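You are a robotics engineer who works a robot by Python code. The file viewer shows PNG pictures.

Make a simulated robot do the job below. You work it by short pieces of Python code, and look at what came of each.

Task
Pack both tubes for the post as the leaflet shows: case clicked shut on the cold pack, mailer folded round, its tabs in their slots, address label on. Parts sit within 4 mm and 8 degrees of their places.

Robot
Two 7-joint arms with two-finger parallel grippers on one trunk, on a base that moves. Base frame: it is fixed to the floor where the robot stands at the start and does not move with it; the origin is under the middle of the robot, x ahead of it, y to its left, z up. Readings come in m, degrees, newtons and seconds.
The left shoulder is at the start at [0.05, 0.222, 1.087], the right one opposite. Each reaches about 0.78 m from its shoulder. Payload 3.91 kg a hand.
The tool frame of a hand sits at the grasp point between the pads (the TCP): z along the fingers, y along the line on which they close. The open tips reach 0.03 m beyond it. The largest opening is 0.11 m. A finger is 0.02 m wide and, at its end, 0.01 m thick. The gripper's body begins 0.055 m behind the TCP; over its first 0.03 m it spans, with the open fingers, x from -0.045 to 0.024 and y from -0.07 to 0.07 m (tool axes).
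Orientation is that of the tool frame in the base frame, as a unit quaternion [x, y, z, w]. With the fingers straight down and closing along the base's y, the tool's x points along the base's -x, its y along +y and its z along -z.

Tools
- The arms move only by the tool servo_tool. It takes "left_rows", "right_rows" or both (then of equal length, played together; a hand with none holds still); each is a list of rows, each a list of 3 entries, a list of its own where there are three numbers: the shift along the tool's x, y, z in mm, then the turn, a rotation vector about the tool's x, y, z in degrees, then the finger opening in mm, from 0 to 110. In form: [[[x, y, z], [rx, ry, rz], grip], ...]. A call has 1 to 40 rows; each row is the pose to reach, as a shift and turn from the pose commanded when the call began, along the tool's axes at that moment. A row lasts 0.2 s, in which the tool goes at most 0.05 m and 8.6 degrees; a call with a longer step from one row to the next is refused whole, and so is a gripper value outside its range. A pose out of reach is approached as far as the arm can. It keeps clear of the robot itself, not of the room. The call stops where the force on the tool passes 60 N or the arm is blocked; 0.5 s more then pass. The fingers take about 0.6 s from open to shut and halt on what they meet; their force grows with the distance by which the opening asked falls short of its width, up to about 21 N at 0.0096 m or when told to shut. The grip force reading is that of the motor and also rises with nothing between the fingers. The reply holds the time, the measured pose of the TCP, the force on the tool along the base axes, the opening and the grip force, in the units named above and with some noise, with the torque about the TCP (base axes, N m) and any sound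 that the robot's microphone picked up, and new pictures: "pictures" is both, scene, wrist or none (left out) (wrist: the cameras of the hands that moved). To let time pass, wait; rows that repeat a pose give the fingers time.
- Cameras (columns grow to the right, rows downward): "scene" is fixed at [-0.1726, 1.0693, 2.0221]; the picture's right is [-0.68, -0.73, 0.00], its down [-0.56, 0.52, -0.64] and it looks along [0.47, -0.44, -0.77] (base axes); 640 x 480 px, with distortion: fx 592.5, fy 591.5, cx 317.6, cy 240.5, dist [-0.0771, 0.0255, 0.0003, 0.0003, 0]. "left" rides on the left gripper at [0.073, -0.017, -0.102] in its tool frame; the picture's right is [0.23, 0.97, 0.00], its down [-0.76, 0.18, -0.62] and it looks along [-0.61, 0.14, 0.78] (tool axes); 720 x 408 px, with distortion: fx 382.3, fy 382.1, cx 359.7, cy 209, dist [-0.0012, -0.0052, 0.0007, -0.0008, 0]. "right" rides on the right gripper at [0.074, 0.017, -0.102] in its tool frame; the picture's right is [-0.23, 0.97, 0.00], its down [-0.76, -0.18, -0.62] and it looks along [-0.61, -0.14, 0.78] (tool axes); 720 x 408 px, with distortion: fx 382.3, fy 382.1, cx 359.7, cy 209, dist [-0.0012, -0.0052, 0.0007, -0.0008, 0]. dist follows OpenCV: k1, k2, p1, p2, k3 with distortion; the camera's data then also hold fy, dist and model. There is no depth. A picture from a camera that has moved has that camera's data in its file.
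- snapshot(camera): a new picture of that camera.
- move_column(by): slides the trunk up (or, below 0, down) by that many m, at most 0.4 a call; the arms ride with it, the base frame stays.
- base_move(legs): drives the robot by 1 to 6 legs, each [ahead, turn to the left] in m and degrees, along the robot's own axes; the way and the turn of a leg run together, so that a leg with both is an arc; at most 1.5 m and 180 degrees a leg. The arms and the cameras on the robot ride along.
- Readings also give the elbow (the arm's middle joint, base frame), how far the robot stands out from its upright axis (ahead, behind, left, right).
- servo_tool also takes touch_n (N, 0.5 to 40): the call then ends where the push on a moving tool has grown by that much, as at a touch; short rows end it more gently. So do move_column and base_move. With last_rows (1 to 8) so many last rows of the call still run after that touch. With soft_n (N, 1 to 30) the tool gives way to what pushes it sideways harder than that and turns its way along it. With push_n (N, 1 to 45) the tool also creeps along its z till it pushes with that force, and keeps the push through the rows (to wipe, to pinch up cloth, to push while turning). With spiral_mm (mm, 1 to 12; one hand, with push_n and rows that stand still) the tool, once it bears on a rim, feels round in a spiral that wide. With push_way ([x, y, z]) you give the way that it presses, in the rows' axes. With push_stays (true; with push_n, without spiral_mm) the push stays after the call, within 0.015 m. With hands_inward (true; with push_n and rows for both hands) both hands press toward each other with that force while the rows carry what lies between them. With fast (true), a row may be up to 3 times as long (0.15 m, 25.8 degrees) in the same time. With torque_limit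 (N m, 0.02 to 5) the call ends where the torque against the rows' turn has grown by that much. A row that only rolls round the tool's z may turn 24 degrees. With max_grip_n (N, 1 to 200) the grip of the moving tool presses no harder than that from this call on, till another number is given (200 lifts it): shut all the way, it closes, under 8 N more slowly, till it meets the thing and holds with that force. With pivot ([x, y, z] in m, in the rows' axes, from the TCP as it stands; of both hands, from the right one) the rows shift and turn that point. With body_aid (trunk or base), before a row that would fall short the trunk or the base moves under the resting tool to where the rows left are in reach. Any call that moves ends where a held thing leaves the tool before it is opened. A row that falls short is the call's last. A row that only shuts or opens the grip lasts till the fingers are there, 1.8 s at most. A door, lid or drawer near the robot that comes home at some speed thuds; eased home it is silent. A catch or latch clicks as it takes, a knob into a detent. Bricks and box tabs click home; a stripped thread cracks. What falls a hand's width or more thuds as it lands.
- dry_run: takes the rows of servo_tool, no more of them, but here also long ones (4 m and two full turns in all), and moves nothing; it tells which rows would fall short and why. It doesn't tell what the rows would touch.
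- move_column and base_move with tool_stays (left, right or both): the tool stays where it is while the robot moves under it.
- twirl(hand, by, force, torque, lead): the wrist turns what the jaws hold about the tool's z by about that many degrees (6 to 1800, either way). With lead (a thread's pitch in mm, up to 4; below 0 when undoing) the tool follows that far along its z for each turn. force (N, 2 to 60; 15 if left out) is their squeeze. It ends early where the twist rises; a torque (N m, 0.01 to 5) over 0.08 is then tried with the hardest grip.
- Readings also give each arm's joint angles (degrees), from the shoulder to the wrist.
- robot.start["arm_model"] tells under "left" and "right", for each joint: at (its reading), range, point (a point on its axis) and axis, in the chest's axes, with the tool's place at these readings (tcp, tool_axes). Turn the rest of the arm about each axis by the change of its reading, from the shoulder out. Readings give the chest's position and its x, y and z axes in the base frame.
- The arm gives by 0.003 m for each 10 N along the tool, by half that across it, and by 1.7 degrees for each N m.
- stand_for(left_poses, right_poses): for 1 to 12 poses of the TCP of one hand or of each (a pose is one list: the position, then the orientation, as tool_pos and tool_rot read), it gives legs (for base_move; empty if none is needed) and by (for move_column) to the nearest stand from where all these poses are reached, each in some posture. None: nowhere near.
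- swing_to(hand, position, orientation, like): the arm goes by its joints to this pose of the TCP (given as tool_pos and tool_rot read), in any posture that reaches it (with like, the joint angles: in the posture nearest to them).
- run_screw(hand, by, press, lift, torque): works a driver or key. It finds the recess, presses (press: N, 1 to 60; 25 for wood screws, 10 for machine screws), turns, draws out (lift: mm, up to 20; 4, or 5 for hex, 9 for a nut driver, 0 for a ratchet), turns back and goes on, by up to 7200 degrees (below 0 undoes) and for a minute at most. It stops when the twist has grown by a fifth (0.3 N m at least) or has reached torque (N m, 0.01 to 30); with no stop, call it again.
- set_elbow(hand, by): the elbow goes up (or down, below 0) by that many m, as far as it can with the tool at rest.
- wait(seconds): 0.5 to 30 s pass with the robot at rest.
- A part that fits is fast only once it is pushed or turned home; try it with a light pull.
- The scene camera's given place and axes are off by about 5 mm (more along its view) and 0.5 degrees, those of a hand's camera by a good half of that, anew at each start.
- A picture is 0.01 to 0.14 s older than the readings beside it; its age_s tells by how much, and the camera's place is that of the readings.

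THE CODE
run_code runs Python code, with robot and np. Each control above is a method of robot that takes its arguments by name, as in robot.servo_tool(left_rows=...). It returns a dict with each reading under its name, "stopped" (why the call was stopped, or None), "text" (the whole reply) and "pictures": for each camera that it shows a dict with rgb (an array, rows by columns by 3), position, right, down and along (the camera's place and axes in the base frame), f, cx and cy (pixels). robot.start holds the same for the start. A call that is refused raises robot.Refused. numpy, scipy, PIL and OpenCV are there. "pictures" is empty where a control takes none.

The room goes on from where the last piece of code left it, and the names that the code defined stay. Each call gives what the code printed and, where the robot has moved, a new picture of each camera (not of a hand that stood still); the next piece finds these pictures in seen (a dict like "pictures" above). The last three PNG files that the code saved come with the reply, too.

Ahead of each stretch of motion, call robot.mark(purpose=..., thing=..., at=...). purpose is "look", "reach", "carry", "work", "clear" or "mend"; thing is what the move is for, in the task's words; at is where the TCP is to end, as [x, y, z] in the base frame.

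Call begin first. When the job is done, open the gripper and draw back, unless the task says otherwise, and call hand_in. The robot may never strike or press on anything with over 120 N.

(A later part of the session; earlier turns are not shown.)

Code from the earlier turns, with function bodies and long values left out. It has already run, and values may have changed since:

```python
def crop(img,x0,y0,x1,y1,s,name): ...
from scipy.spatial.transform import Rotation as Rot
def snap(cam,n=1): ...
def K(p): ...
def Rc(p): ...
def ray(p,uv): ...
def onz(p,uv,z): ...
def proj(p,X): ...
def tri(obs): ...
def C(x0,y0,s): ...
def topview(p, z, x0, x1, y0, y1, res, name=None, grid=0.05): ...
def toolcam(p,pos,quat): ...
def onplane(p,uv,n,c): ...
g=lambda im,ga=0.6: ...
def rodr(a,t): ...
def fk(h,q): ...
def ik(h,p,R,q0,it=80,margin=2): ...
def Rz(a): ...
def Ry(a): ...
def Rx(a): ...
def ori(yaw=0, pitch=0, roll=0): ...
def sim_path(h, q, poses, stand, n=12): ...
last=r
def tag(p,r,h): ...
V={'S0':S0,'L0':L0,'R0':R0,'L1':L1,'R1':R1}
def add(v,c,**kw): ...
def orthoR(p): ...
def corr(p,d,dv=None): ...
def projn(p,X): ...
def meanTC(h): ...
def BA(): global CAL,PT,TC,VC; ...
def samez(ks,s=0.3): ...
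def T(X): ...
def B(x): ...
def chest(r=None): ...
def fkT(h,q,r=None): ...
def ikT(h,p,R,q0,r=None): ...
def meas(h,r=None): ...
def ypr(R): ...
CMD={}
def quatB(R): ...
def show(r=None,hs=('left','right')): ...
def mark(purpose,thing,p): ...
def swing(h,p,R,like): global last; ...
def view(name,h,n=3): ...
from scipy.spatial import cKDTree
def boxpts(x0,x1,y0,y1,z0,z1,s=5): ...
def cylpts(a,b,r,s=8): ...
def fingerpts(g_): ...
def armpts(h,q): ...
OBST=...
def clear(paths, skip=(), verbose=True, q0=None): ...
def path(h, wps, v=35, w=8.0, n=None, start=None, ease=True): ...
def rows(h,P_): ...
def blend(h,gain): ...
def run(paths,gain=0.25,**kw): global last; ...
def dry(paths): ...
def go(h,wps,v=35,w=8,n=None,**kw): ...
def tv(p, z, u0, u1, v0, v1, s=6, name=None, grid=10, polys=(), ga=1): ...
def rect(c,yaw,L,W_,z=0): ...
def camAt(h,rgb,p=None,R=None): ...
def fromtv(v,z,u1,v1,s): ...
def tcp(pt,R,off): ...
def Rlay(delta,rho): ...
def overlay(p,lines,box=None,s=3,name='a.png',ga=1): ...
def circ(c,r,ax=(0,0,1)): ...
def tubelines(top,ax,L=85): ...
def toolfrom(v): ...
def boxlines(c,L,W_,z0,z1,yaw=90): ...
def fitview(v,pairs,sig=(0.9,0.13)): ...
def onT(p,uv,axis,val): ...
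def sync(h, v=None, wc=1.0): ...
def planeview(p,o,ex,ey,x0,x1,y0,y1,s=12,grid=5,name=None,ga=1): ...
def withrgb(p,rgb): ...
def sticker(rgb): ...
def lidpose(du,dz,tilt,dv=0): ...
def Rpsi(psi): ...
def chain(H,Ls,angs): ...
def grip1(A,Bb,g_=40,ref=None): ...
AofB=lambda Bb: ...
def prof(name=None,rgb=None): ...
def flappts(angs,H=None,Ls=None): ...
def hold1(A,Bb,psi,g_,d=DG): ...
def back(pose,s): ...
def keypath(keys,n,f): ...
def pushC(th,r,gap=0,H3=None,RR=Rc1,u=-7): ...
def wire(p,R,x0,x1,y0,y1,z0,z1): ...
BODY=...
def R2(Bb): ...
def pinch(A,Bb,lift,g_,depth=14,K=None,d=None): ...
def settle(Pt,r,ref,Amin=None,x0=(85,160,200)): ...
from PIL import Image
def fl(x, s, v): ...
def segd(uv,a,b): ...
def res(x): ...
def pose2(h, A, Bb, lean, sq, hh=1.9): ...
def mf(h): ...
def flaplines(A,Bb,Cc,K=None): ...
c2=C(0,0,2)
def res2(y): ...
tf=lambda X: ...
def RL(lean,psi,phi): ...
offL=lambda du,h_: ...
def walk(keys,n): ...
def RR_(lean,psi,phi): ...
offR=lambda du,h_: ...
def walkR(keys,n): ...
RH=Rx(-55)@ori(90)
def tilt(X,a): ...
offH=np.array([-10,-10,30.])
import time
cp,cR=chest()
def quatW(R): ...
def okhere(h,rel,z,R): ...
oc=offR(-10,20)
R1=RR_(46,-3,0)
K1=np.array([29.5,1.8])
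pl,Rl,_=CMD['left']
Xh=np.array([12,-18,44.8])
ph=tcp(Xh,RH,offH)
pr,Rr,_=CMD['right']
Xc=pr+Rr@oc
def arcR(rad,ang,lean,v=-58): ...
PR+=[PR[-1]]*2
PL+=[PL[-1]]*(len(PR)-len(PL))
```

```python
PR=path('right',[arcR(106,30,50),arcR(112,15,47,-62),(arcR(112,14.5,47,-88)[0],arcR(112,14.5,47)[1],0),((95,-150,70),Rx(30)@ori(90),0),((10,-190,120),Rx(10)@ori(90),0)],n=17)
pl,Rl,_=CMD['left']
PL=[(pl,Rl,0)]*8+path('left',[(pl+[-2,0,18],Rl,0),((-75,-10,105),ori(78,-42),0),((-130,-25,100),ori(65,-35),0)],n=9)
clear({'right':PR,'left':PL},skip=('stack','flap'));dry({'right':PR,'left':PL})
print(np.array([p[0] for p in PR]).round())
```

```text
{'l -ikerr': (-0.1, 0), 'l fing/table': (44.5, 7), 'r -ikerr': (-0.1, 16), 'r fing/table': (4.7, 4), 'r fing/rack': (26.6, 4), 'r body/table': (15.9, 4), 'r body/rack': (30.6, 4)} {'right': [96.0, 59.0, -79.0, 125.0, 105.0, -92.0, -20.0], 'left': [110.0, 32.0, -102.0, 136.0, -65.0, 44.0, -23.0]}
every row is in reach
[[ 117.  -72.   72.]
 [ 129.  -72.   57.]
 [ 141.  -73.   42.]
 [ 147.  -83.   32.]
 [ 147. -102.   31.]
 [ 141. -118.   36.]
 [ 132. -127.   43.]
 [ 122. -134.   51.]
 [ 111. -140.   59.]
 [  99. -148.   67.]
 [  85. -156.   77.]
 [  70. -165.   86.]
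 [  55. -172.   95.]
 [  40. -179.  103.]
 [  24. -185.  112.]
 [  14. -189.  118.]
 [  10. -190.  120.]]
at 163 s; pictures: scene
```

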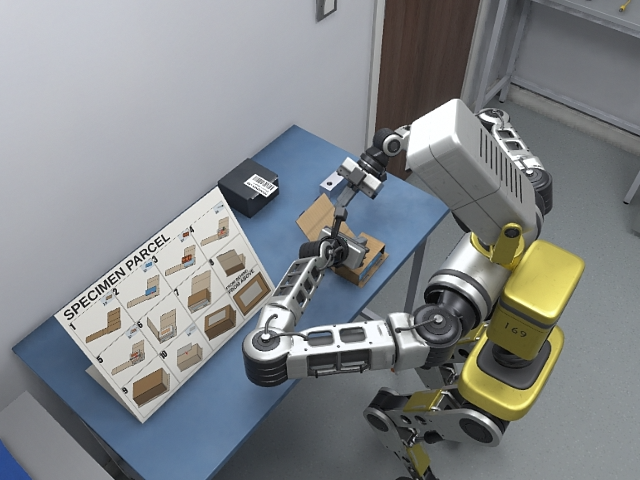

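```python
s=snap('scene',4);print(onT(withrgb(VC['S0'],s['rgb']),(392,371),2,-845))
PR=path('right',[arcR(106,30,50),arcR(112,15.3,47,-62),(arcR(112,15,47,-86)[0],arcR(112,15,47)[1],0)],n=8,ease=False)
PR+=path('right',[((95,-150,72),Rx(30)@ori(90),0),((10,-190,120),Rx(10)@ori(90),0)],n=9,start=PR[-1])
mark('clear','mailer',PR[-1][0])
run({'right':PR,'left':PL},gain=0)
view('L44','left');view('R53','right')
Image.fromarray(V['L44']['rgb']).resize((1440,816),Image.LANCZOS).save('a.png')
s=snap('scene',4);crop(g(s['rgb'],0.8),270,180,500,480,5,'b.png')
```

```text
[ -50.585 -211.581 -845.   ]
right meas-cmd [-1.7 -1.8  0.6] [-0.06  0.25  0.16]
left meas-cmd [-1.2  1.7 -1.7] [-0.03 -0.08 -0.01]
t 166.5 stopped None chest [-343.  -22.  228.]
right [   8.3 -191.8  120.6] [90.1  9.9  0.2] fk [   8.5 -190.6  119.5] F [-0.3 -0.1 -0.8] M [0.03 0.05 0.  ] open 0.0 16.4 q [ 97.  60. -81. 126. 106. -91. -20.]
left [-131.2  -23.3   98.3] [ 64.9 -35.   -0.1] fk [-129.8  -24.1   97.7] F [-0.3 -0.6  0.6] M [-0.02  0.01  0.03] open 0.0 16.5 q [ 110.   33. -102.  136.  -66.   45.  -23.]
left joints allow a turn about the tool's z of : [150.0, -300.0]
right joints allow a turn about the tool's z of : [190.0, -150.0]
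at 166 s; pictures: scene, right, left, a.png, b.png
```

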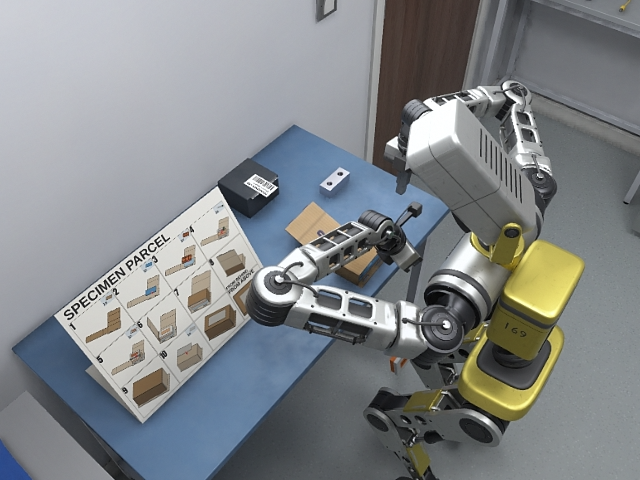

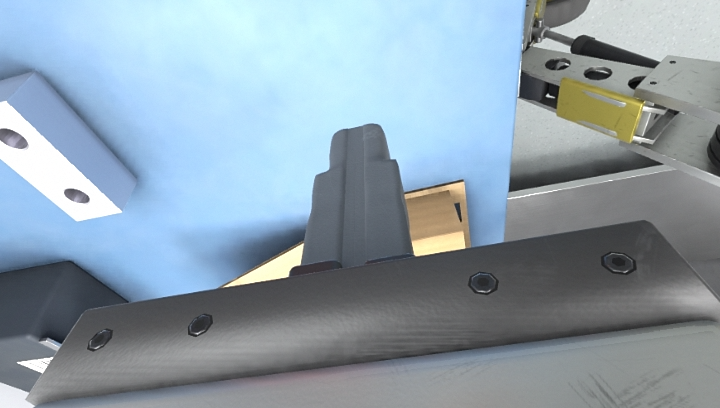

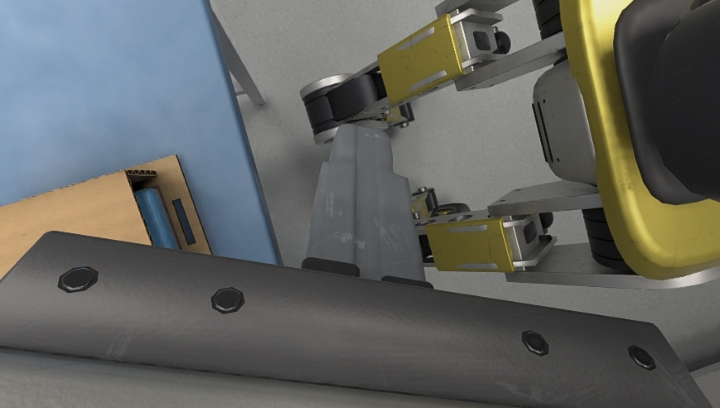

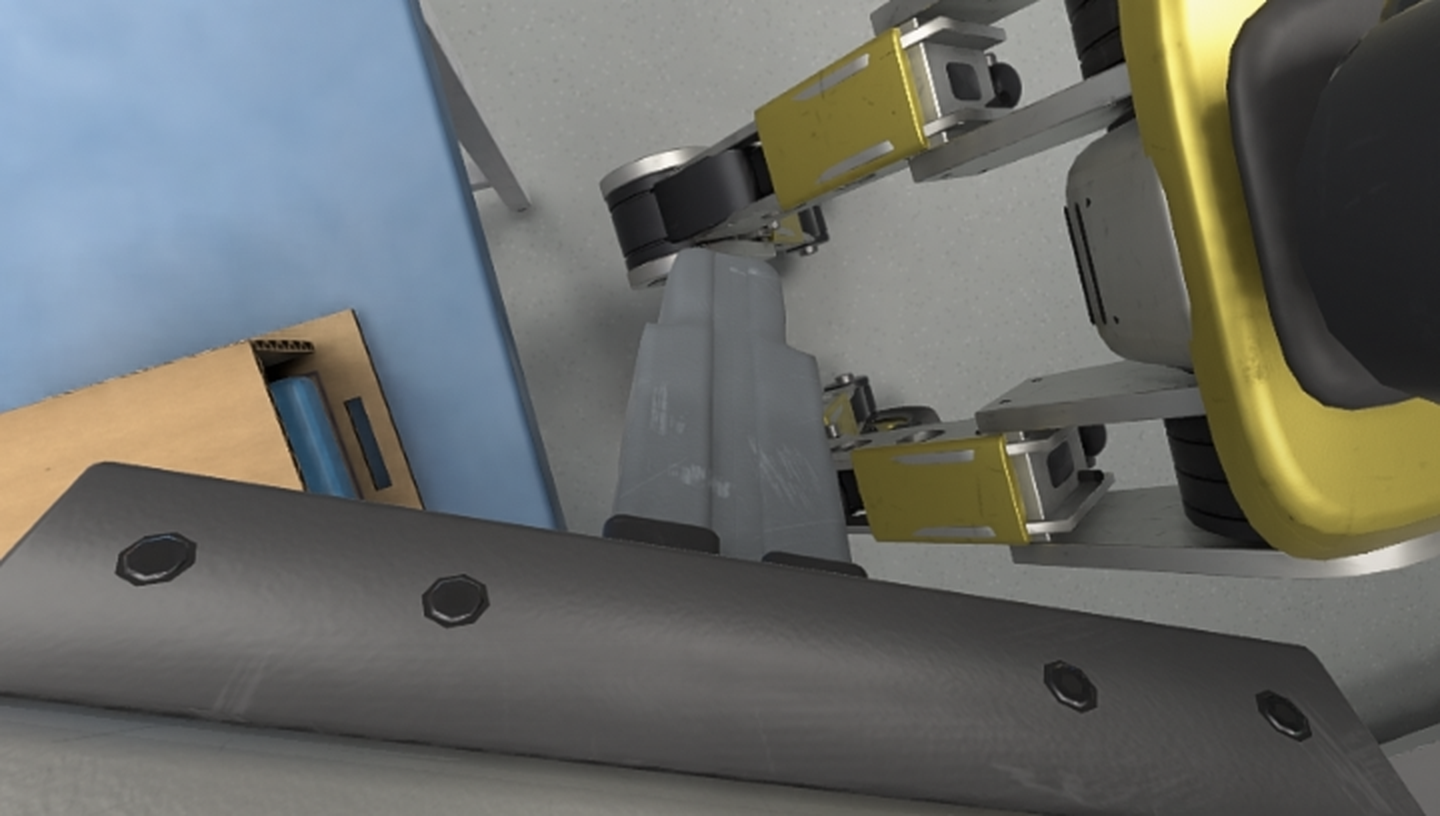

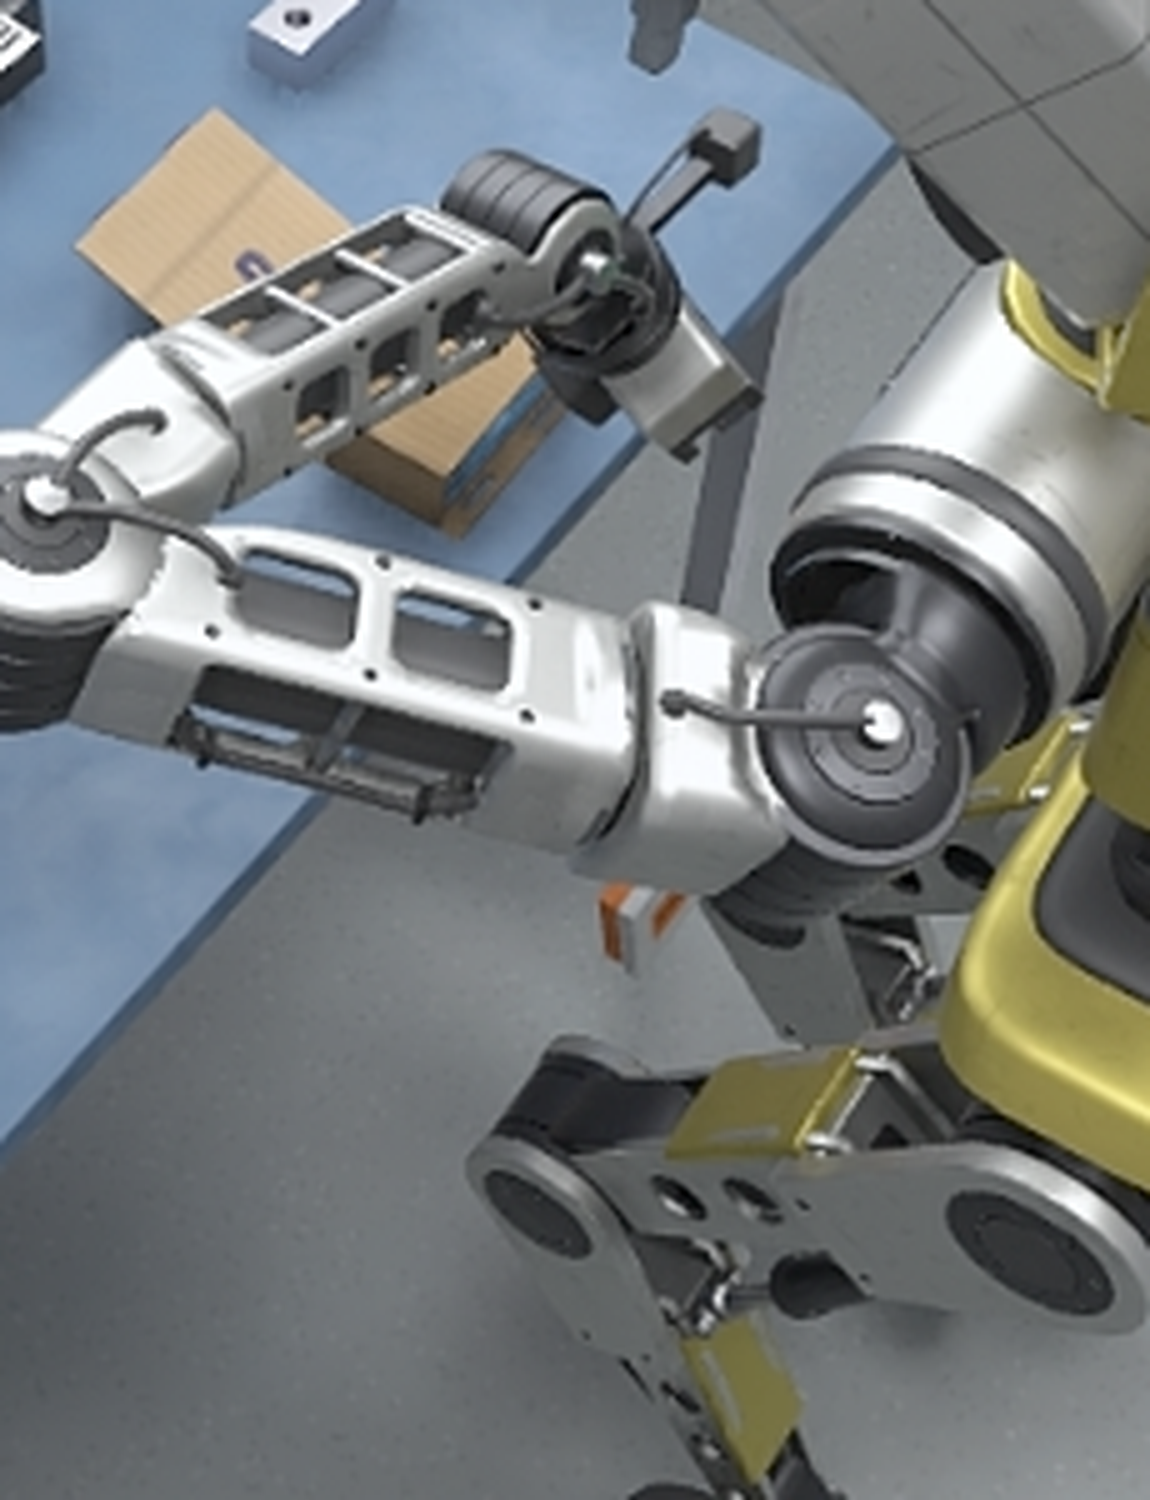

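```python
ZF=-859.5
S=withrgb(VC['S0'],snap('scene',8)['rgb']);cs=C(270,180,5)
print('case bottom corners',onT(S,cs(607,958),2,ZF).round(),onT(S,cs(632,977),2,ZF).round(),'top',onT(S,cs(598,902),2,ZF+58).round(),onT(S,cs(626,921),2,ZF+60).round())
print('leg foot',onT(VC['L44'],c2(523,208),2,ZF).round(),'wheel L',onT(VC['L44'],c2(900,418),2,ZF+80).round())
for uv in ((421,0),(485,265),(552,525)):print('edge',onT(VC['L44'],c2(*uv),2,0).round(1))
print('table corner',onT(S,(450,209),2,0).round(),onT(S,(210,479),2,0).round())
crop(g(S['rgb'],0.8),370,340,430,390,16,'a.png')
cp,cR=chest()
for rel in ((0.05,0.40),(0.05,0.42),(0.05,0.44),(0.05,0.46)):
    print(rel,[(z,okhere('left',rel,z,ori(0))[0]==[]) for z in (0.095,0.085,0.079,0.072)])
```

```text
case bottom corners [ -44. -216. -860.] [ -68. -214. -859.] top [ -26. -222. -802.] [ -52. -220. -800.]
leg foot [ -42. -266. -860.] wheel L [-463.  136. -780.]
edge [ -88.3 -140.5    0. ]
edge [-85.6 -67.8   0. ]
edge [-83.8   8.6   0. ]
table corner [ -91. -296.    0.] [-93. 608.   0.]
(0.05, 0.4) [(0.095, True), (0.085, True), (0.079, True), (0.072, True)]
(0.05, 0.42) [(0.095, False), (0.085, False), (0.079, False), (0.072, False)]
(0.05, 0.44) [(0.095, False), (0.085, False), (0.079, False), (0.072, False)]
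(0.05, 0.46) [(0.095, False), (0.085, False), (0.079, False), (0.072, False)]
at 166 s; pictures: scene, a.png
```

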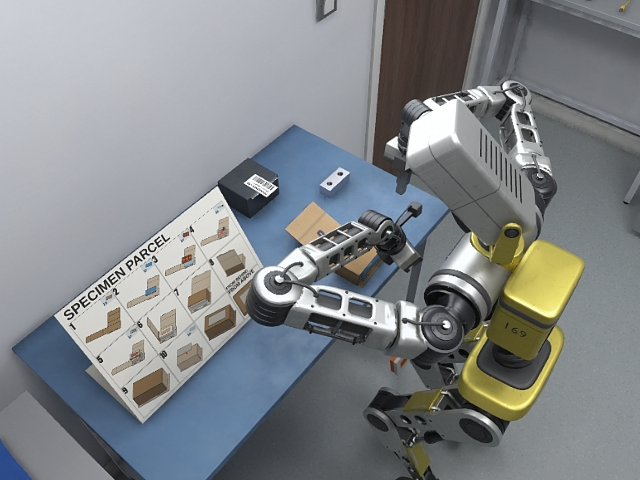

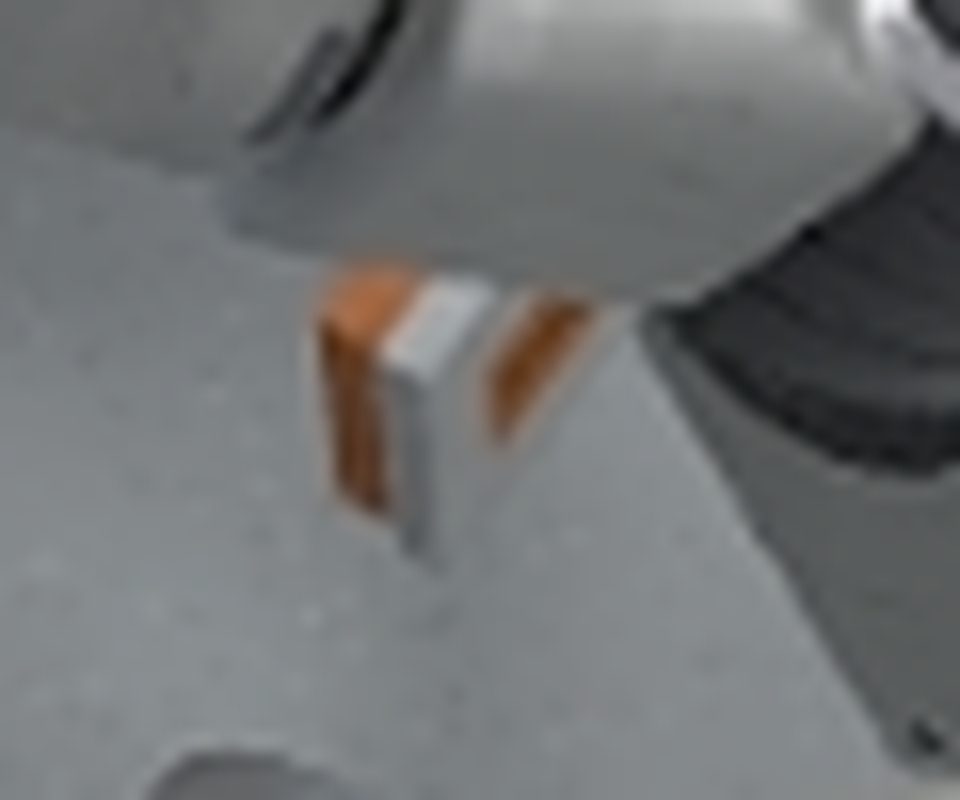

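```python
rayp=np.array([onT(S,(396,365),2,z) for z in np.arange(-860,-300,50)]);print(rayp.round())
lines=[rayp]+[[p,p+[0,0,8]] for p in rayp]
overlay(VC['L44'],lines,(180,0,480,280),4.5,'a.png',0.7)
overlay(VC['R53'],lines,(480,0,720,240),4,'b.png',0.8)
print(projn(S,B([[-42,-266,-860]])),T(S['position']),T(VC['L44']['position']))
```

```text
[[ -45. -249. -860.]
 [ -56. -224. -810.]
 [ -67. -199. -760.]
 [ -78. -174. -710.]
 [ -89. -149. -660.]
 [-100. -124. -610.]
 [-112.  -99. -560.]
 [-123.  -75. -510.]
 [-134.  -50. -460.]
 [-145.  -25. -410.]
 [-156.    0. -360.]
 [-167.   25. -310.]]
[[397.829 361.423]] [-493.57   758.836 1161.479] [-115.103  -32.329  224.089]
at 166 s; pictures: a.png, b.png
```

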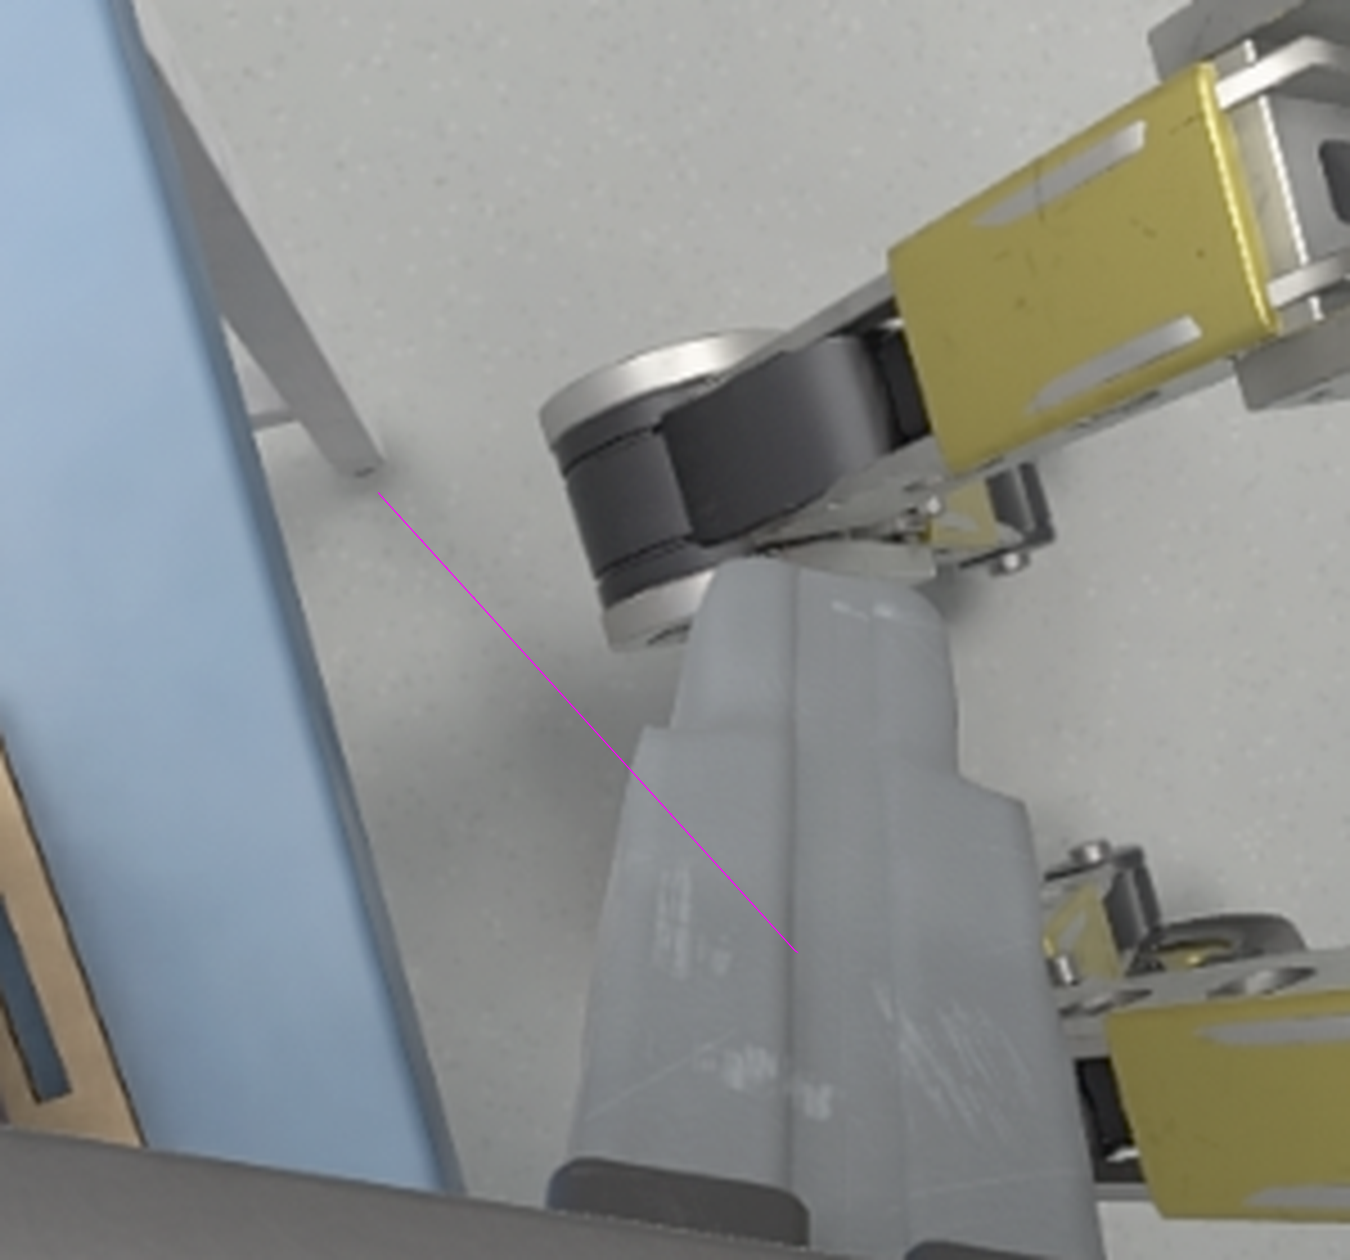

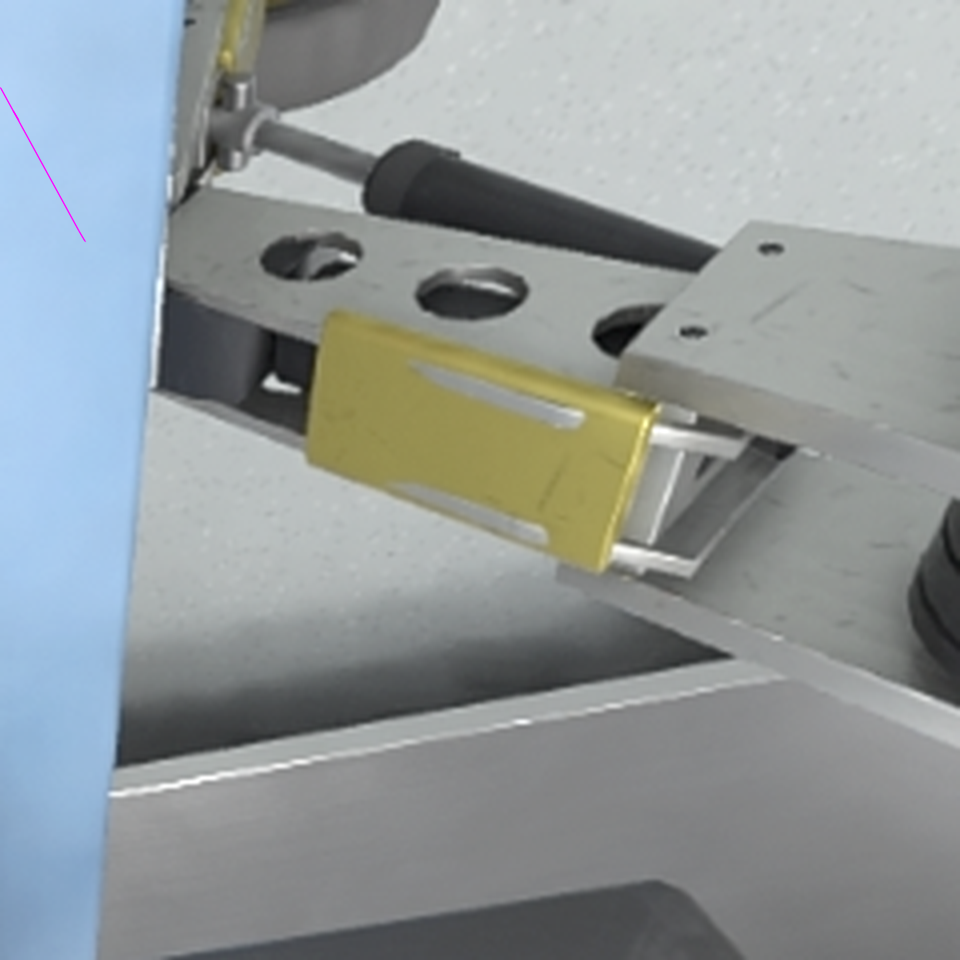

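```python
pl,Rl,_=CMD['left']
mark('mend','fallen case',pl)
run({'left':[(pl,Rl,75)]},gain=0)
view('L45','left',6)
overlay(VC['L45'],[rayp[:8]],(260,80,460,280),6,'a.png',0.7)
```

```text
left meas-cmd [-1.1  1.8 -1.2] [-0.02  0.05 -0.15]
t 167.2 stopped None chest [-343.  -22.  228.]
left [-131.1  -23.2   98.8] [ 64.9 -35.    0. ] fk [-129.1  -24.2   98.9] F [ 0.3 -0.5 -0.6] M [-0.01 -0.02 -0.03] open 0.0754 0.0 q [ 110.   33. -102.  136.  -65.   45.  -24.]
left_mean force : [0.21, -0.06, -0.11]
right_mean force : [0.27, 0.02, 0.14]
left joints allow a turn about the tool's z of : [150.0, -300.0]
at 167 s; pictures: scene, left, a.png
```

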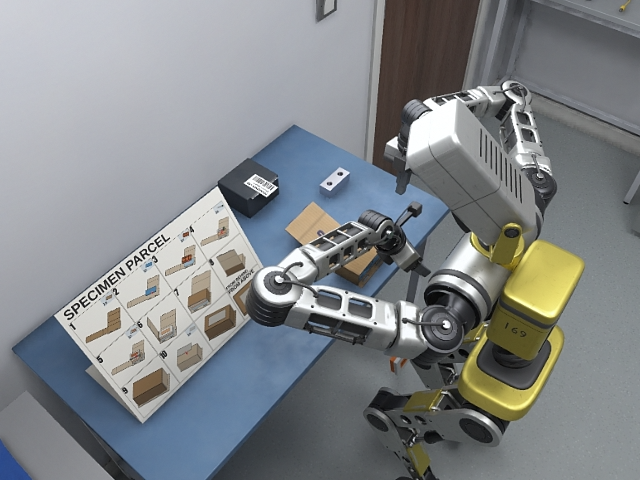

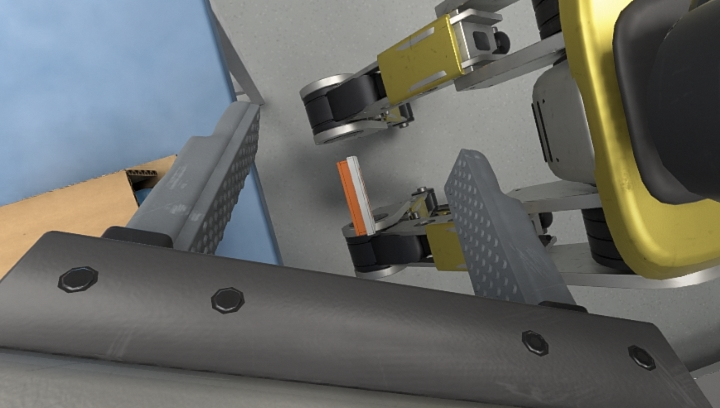

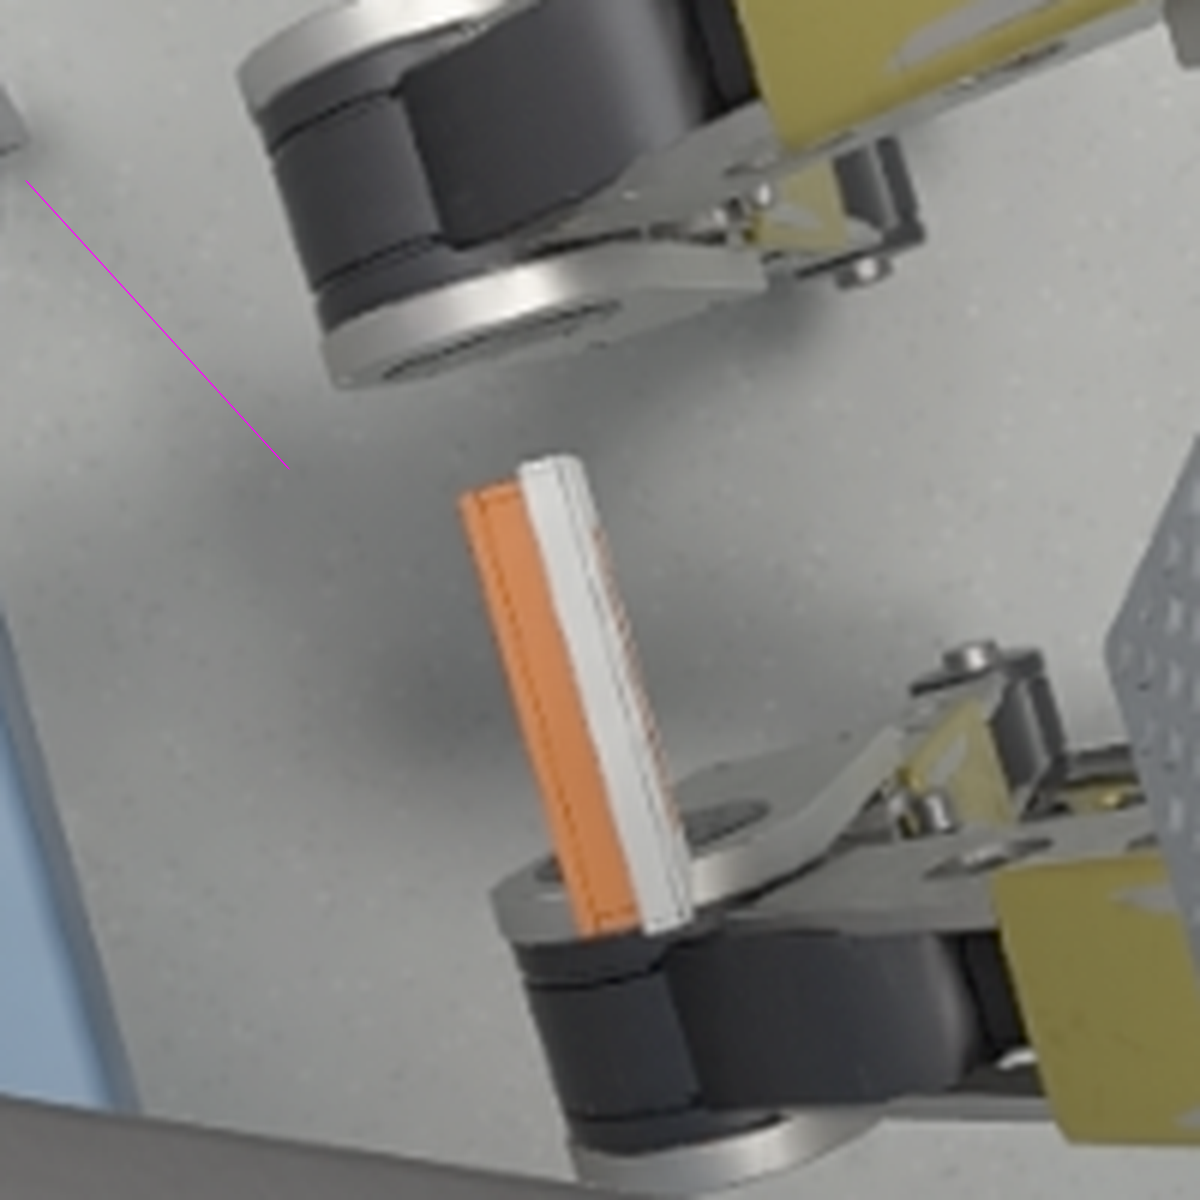

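```python
ca=C(260,80,6);cs=C(370,340,16)
for a,b in ((ca(579,940),cs(315,315)),(ca(692,918),cs(424,375)),(ca(647,935),cs(385,360))):
    X,e=tri([(VC['L45'],a),(S,b)]);print(T(X).round(1),e)
zt=T(X)[2]
for uv in ((458,497),(520,464),(570,455),(579,940),(647,935),(692,918)):print(onT(VC['L45'],ca(*uv),2,zt).round(1))
print('bottom',onT(S,cs(430,568),1,T(X)[1]).round(1),onT(S,cs(338,492),1,T(X)[1]-3).round(1))
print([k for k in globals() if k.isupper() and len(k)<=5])
print({k:T(v).round(1).tolist() for k,v in PT.items()})
```

```text
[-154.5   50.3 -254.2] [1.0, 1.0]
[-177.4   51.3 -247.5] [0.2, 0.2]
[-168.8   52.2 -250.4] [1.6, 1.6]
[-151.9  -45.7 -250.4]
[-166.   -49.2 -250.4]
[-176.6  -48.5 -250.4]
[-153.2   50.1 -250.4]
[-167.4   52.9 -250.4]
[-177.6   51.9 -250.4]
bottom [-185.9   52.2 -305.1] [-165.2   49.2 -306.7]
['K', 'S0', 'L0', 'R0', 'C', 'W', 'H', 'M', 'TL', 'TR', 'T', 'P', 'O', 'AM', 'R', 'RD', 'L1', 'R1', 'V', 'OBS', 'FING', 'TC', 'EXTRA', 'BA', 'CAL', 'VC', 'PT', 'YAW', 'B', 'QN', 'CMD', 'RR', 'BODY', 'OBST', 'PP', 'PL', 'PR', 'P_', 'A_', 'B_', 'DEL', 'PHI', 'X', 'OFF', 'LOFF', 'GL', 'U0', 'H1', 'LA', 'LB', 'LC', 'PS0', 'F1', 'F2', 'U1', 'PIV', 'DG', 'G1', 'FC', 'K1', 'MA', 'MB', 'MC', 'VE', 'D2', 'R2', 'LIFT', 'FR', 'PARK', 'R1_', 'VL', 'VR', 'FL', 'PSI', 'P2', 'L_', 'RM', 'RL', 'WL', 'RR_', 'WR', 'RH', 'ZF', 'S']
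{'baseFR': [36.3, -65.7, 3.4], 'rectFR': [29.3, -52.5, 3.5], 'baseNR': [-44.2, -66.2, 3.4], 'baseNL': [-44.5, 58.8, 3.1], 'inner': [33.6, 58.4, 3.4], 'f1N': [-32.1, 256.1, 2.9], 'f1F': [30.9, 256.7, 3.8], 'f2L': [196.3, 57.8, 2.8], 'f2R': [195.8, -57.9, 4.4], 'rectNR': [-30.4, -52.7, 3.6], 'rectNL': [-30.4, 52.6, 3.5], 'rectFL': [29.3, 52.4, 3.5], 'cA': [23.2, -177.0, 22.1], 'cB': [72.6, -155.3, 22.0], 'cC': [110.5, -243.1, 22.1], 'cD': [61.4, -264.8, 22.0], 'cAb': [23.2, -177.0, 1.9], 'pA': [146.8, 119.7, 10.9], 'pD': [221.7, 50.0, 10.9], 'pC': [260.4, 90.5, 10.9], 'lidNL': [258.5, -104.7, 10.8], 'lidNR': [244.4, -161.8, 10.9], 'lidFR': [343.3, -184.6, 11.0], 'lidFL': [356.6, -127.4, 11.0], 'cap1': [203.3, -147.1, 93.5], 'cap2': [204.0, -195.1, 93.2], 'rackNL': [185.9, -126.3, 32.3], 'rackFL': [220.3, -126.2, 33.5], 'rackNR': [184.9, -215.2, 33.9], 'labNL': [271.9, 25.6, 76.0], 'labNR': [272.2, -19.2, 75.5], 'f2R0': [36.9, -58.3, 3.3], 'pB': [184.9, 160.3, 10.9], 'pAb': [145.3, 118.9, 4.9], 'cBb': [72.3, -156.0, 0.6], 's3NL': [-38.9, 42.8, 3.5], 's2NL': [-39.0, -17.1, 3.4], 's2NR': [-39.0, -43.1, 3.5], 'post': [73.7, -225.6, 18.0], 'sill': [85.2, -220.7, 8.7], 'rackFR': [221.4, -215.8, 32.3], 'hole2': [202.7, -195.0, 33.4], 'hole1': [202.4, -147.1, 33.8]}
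at 167 s; pictures: none, as the robot has not moved
```

```python
cC=np.array([-170.5,1.7,-278.5]);wC=Ry(10)@[0,0,1.]
OBST['table']=np.vstack([boxpts(-90,-40,-296,700,-35,0,6),boxpts(-62,-30,-280,700,-100,-35,8)])
def armclear(h,P_,q0=None):
    q=np.array(q0 if q0 is not None else last[h+'_joint angles']);tr=cKDTree(OBST['table'])
    for i,(p,R,g_) in enumerate(P_):
        q,e=ikT(h,p,R,q);pts=fkT(h,q)[2]
        d=[round(tr.query(a)[0].min()) for a in (fingerpts(g_)@R.T+p,BODY[h]@R.T+p,armpts(h,q))]
        print(i,p.round(),'q',q.round(),'e',round(e,1),'elbow',pts[3].round(),'wrist',pts[5].round(),d)
    return q
print(T(last['left_elbow']))
lam=55
RG=Ry(10)@ori(90,-lam);tipG=cC+np.array([0,51-24,0])+wC*(29.3-22);pG=tcp(tipG,RG,[0,0,30])
print(pG)
PL=path('left',[((-165,5,20),ori(84,-42),60),((-172,60,-110),ori(90,-50),55),(pG-RG[:,2]*75+[-12,0,0],Ry(5)@ori(90,-lam),55)],v=28)
PL2=path('left',[(pG,RG,55)],v=20,start=PL[-1])
armclear('left',PL+PL2);dry({'left':PL+PL2})
```

```text
[-62.768 355.991 311.5  ]
[-166.244   53.275 -254.365]
0 [-136.  -21.   89.] q [ 110.   34. -105.  140.  -71.   40.  -17.] e 0.1 elbow [-65. 361. 313.] wrist [-95.  83. 243.] [60, 107, 200]
1 [-149.  -13.   68.] q [ 109.   34. -110.  142.  -80.   35.   -9.] e 13.0 elbow [-64. 364. 305.] wrist [-102.   92.  217.] [43, 85, 176]
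2 [-159.   -5.   45.] q [ 105.   35. -115.  142.  -88.   32.   -4.] e 29.2 elbow [-62. 370. 284.] wrist [-101.  101.  187.] [34, 67, 146]
3 [-165.    4.   21.] q [ 101.   38. -121.  142.  -98.   26.   -1.] e 37.1 elbow [-66. 381. 264.] wrist [-104.  117.  152.] [33, 48, 112]
4 [-167.   14.   -3.] q [ 100.   39. -132.  142. -116.   17.    8.] e 36.5 elbow [-70. 387. 257.] wrist [-113.  138.  117.] [32, 27, 82]
5 [-169.   24.  -27.] q [  94.   43. -136.  142. -140.   15.   22.] e 30.7 elbow [-82. 404. 231.] wrist [-129.  158.   86.] [30, 20, 57]
6 [-170.   34.  -51.] q [  87.   48. -138.  142. -158.   16.   31.] e 20.3 elbow [-103.  423.  203.] wrist [-148.  175.   62.] [32, 23, 44]
7 [-171.   44.  -75.] q [  78.   54. -135.  142. -162.   19.   25.] e 6.3 elbow [-134.  443.  176.] wrist [-166.  188.   45.] [35, 25, 34]
8 [-172.   55.  -99.] q [  71.   58. -132.  139. -162.   16.   19.] e 0.1 elbow [-157.  454.  160.] wrist [-172.  199.   24.] [40, 26, 29]
9 [-172.   66. -122.] q [  67.   59. -132.  134. -162.   11.   16.] e 0.0 elbow [-167.  457.  152.] wrist [-171.  213.   -2.] [55, 26, 28]
10 [-172.   78. -146.] q [  65.   59. -133.  129. -162.    5.   15.] e 0.0 elbow [-171.  457.  146.] wrist [-170.  227.  -28.] [63, 37, 28]
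11 [-172.   90. -169.] q [  63.   59. -134.  123. -162.   -1.   14.] e 0.0 elbow [-172.  456.  140.] wrist [-167.  241.  -54.] [67, 37, 30]
12 [-171.  103. -192.] q [  61.   58. -134.  117. -162.   -8.   13.] e 0.0 elbow [-170.  452.  132.] wrist [-164.  256.  -80.] [79, 33, 33]
13 [-171.  111. -206.] q [  60.   57. -135.  112. -162.  -12.   13.] e 0.0 elbow [-169.  449.  127.] wrist [-162.  266.  -97.] [90, 36, 34]
14 [-171.  115. -212.] q [  59.   56. -135.  111. -162.  -14.   14.] e 0.1 elbow [-168.  448.  124.] wrist [-161.  270. -103.] [94, 39, 34]
15 [-170.  108. -217.] q [  58.   55. -134.  110. -161.  -13.   14.] e 0.0 elbow [-164.  443.  118.] wrist [-160.  263. -108.] [98, 42, 32]
16 [-169.   94. -226.] q [  56.   51. -132.  108. -160.  -13.   14.] e 0.0 elbow [-157.  432.  105.] wrist [-157.  249. -118.] [106, 48, 27]
17 [-168.   80. -236.] q [  54.   48. -131.  105. -159.  -12.   15.] e 0.0 elbow [-151.  421.   93.] wrist [-153.  235. -128.] [114, 48, 22]
18 [-167.   66. -246.] q [  52.   45. -130.  103. -158.  -12.   16.] e 0.0 elbow [-144.  409.   82.] wrist [-150.  222. -138.] [123, 44, 17]
19 [-167.   57. -252.] q [  51.   43. -129.  101. -157.  -12.   17.] e 0.0 elbow [-140.  400.   74.] wrist [-148.  212. -145.] [129, 41, 13]
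20 [-166.   53. -254.] q [  51.   42. -129.  100. -157.  -12.   17.] e 0.1 elbow [-139.  397.   72.] wrist [-147.  209. -147.] [131, 41, 12]
left hand would fall short: row 2, 3, 4, 5, 6, 7, 8, 9, 10, 11, 12, 13, 14, 15, 16, 17, 18, 19, 20, 21 (row 2: joint 4 at its end (1 is at the shoulder); short by 0.007 m and 2.0 degrees; no clear posture reaches the last pose from here; it does with the base -0.1 m ahead and 0.0 to the left; with body_aid the robot looks for a place from which the rows are in reach)
at 167 s; pictures: scene
```

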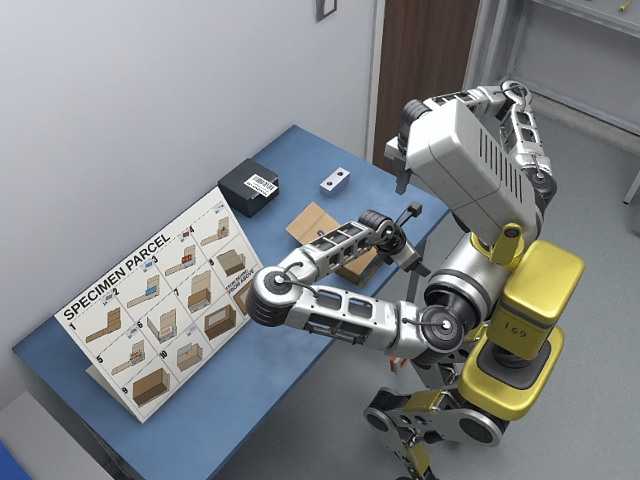

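```python
def sf(h,p,R):
    r=robot.stand_for(**{h+'_poses':[B(p).round(4).tolist()+quatB(R)]})
    return 'OK' if (r['legs']==[] and not r['by']) else ('t%.2f'%r['by'] if r['legs']==[] else '--')
for fw in (10,25):
  for lam in (0,25,50,75):
    R=Ry(fw)@ori(90,-lam);row=[]
    for zt in (-180,-210,-240,-255,-270):
        tip=np.array([-168,2+lam*0.45,zt]);row.append(sf('left',tcp(tip,R,[0,0,30]),R))
    print(fw,lam,row)
print(robot.stand_for(left_poses=[B(pG).round(4).tolist()+quatB(RG)])['text'])
```

```text
10 0 ['t-0.10', 't-0.10', '--', '--', '--']
10 25 ['t-0.10', 't-0.10', '--', '--', '--']
10 50 ['t-0.10', 't-0.10', '--', '--', '--']
10 75 ['t-0.10', 't-0.10', '--', 't-0.20', '--']
25 0 ['OK', 't-0.10', '--', '--', '--']
25 25 ['OK', 't-0.10', '--', '--', '--']
25 50 ['OK', 't-0.10', '--', '--', '--']
25 75 ['t-0.10', 't-0.10', 't-0.20', 't-0.20', 't-0.20']
legs: [[-0.075, 0.0]]
by: 0.0
at 167 s; pictures: scene
```

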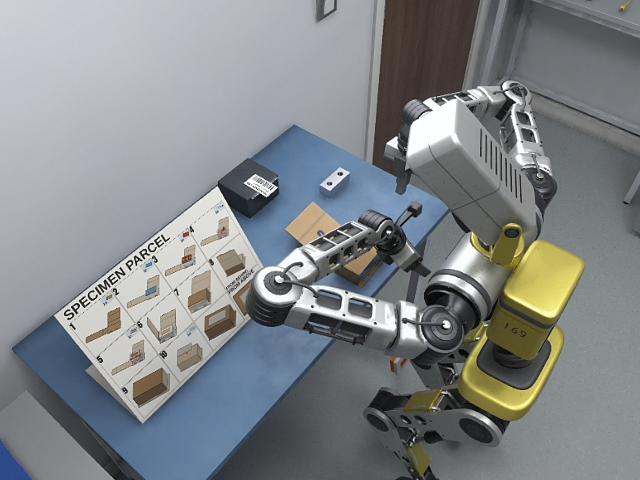

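```python
def dtext(h,P_):return robot.dry_run(**{h+'_rows':rows(h,P_)})['text']
for fw,lam,vt in ((10,0,2),(10,25,15),(10,50,30),(10,80,35),(25,25,15),(25,60,35)):
    R=Ry(fw)@ori(90,-lam)
    zs=[-170,-200,-215,-230,-240,-250,-258,-266,-274]
    tail=[(tcp([-168,vt,z],R,[0,0,30]),R,45) for z in zs]
    PL=path('left',[((-140,-60,20),Ry(10)@ori(80,-25),45),((-150,-40,-90),Ry(fw)@ori(90,-min(lam,35)),45),tail[0]],v=45,w=15)
    t0=time.time();print(fw,lam,'first tail row',len(PL),dtext('left',PL+tail[1:]),round(time.time()-t0,1))
```

```text
10 0 first tail row 8 left hand would fall short: row 9, 10, 11, 12, 13, 14, 15, 16 (row 9: the arm would meet the robot's body; short by 0.023 m and 0.0 degrees; the last pose is in reach with the trunk moved by -0.2 m; with body_aid the robot looks for a place from which the rows are in reach) 0.8
10 25 first tail row 9 left hand would fall short: row 10, 11, 12, 13, 14, 15, 16, 17 (row 10: the arm would meet the robot's body; short by 0.027 m and 0.0 degrees; the last pose is in reach with the trunk moved by -0.2 m; with body_aid the robot looks for a place from which the rows are in reach) 0.8
10 50 first tail row 9 left hand would fall short: row 10, 11, 12, 13, 14, 15, 16, 17 (row 10: the arm would meet the robot's body; short by 0.03 m and 0.0 degrees; no clear posture reaches the last pose from here; it does with the base -0.1 m ahead and 0.0 to the left; with body_aid the robot looks for a place from which the rows are in reach) 0.9
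10 80 first tail row 10 left hand would fall short: row 9, 10, 11, 12, 13, 14, 15, 16, 17, 18 (row 9: the arm would meet the robot's body; short by 0.003 m and 1.0 degrees; no clear posture reaches the last pose from here; it does with the base -0.1 m ahead and 0.0 to the left; with body_aid the robot looks for a place from which the rows are in reach) 0.8
25 25 first tail row 9 left hand would fall short: row 10, 11, 12, 13, 14, 15, 16, 17 (row 10: the arm would meet the robot's body; short by 0.017 m and 0.0 degrees; the last pose is in reach with the trunk moved by -0.2 m; with body_aid the robot looks for a place from which the rows are in reach) 0.8
25 60 first tail row 9 left hand would fall short: row 10, 11, 12, 13, 14, 15, 16, 17 (row 10: the arm would meet the robot's body; short by 0.021 m and 0.0 degrees; the last pose is in reach with the trunk moved by -0.2 m; with body_aid the robot looks for a place from which the rows are in reach) 0.6
at 167 s; pictures: scene
```

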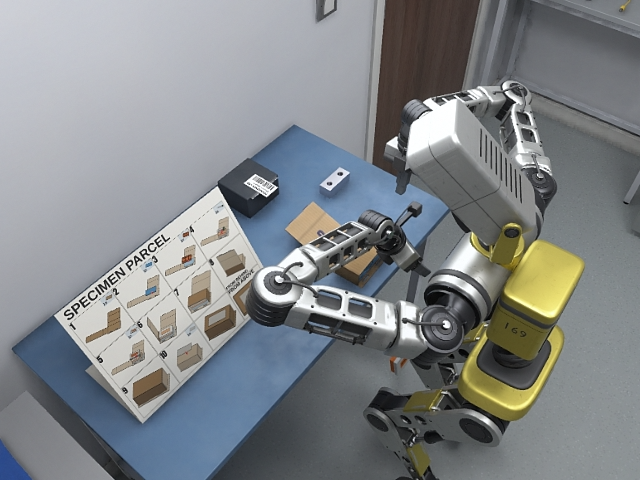

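```python
import re
def firstfail(h,P_):
    t=dtext(h,P_);m=re.search(r'row (\d+): ([^;]*); short by ([\d.]+)',t)
    return (int(m.group(1)),m.group(2),float(m.group(3))) if m else (None,t,0)
def probe(a,b,R,n=20,g_=0,pre=None):
    pts=np.linspace(a,b,n);tail=[(tcp(p,R,[0,0,30]),R,g_) for p in pts]
    PL=path('left',(pre or [((-100,-40,0),Ry(20)@ori(80,-25),g_)])+[tail[0]],v=45,w=15)
    k,why,sh=firstfail('left',PL+tail[1:])
    if k is None:return 'free to',b
    i=k-len(PL)
    return (pts[i].round() if i>=0 else i),why,sh
R=Ry(35)@ori(90,-10)
for u in (-220,-200,-180,-160,-140,-120,-100,-80):print('down',u,probe((u,2,-130),(u,2,-360),R,24))
R=Ry(60)@ori(90,-10)
for z in (-200,-230,-260,-290):print('back',z,probe((-70,2,z),(-260,2,z),R,20))
```

```text
down -220 (-1, "the arm would meet the robot's body", 0.009)
down -200 (array([-200.,    2., -200.]), "the arm would meet the robot's body", 0.009)
down -180 (array([-180.,    2., -200.]), "the arm would meet the robot's body", 0.009)
down -160 (array([-160.,    2., -200.]), "the arm would meet the robot's body", 0.007)
down -140 (array([-140.,    2., -330.]), "the arm would meet the robot's body", 0.006)
down -120 (array([-120.,    2., -330.]), "the arm would meet the robot's body", 0.006)
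down -100 (array([-100.,    2., -340.]), "the arm would meet the robot's body", 0.013)
down -80 ('free to', (-80, 2, -360))
back -200 (array([-210.,    2., -200.]), "the arm would meet the robot's body", 0.005)
back -230 (array([-170.,    2., -230.]), "the arm would meet the robot's body", 0.007)
back -260 (array([ -70.,    2., -260.]), 'the arm is stretched', 0.003)
back -290 (-1, 'the arm is stretched', 0.013)
at 167 s; pictures: scene
```

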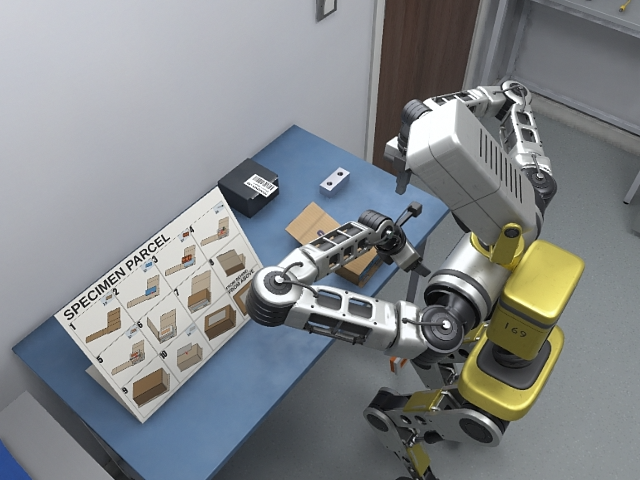

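```python
mark('mend','fallen case (make room between table and trunk)',CMD['left'][0]+[-90,0,0])
t0=last['t']
last=robot.base_move(legs=[[-0.09,0]],touch_n=10)
show()
view('L46','left',6);view('R54','right')
sync('left','L46',0);sync('right','R54',0)
crop(g(V['L46']['rgb'],.7),260,80,460,280,6,'a.png')
```

```text
t 169.7 stopped None chest [-434.  -26.  227.]
left [-218.7  -27.8   98.6] [ 64.9 -35.    0. ] fk [-220.   -28.    97.7] F [ 0.  -0.4 -0.2] M [ 0.02 -0.    0.02] open 0.0754 0.0 q [ 110.   33. -102.  136.  -65.   45.  -24.]
right [ -80.7 -195.   119. ] [90.1  9.9  0.2] fk [ -81.9 -195.1  119.1] F [ 0.   0.1 -0.1] M [0.01 0.04 0.01] open 0.0 17.0 q [ 97.  60. -81. 125. 106. -91. -20.]
sync left [-219.4  -27.9   98.3] [ 64.9  -35.03   0.08]
sync right [ -80.6 -195.2  119.5] [90.1   9.89  0.21]
at 170 s; pictures: scene, right, left, a.png
```

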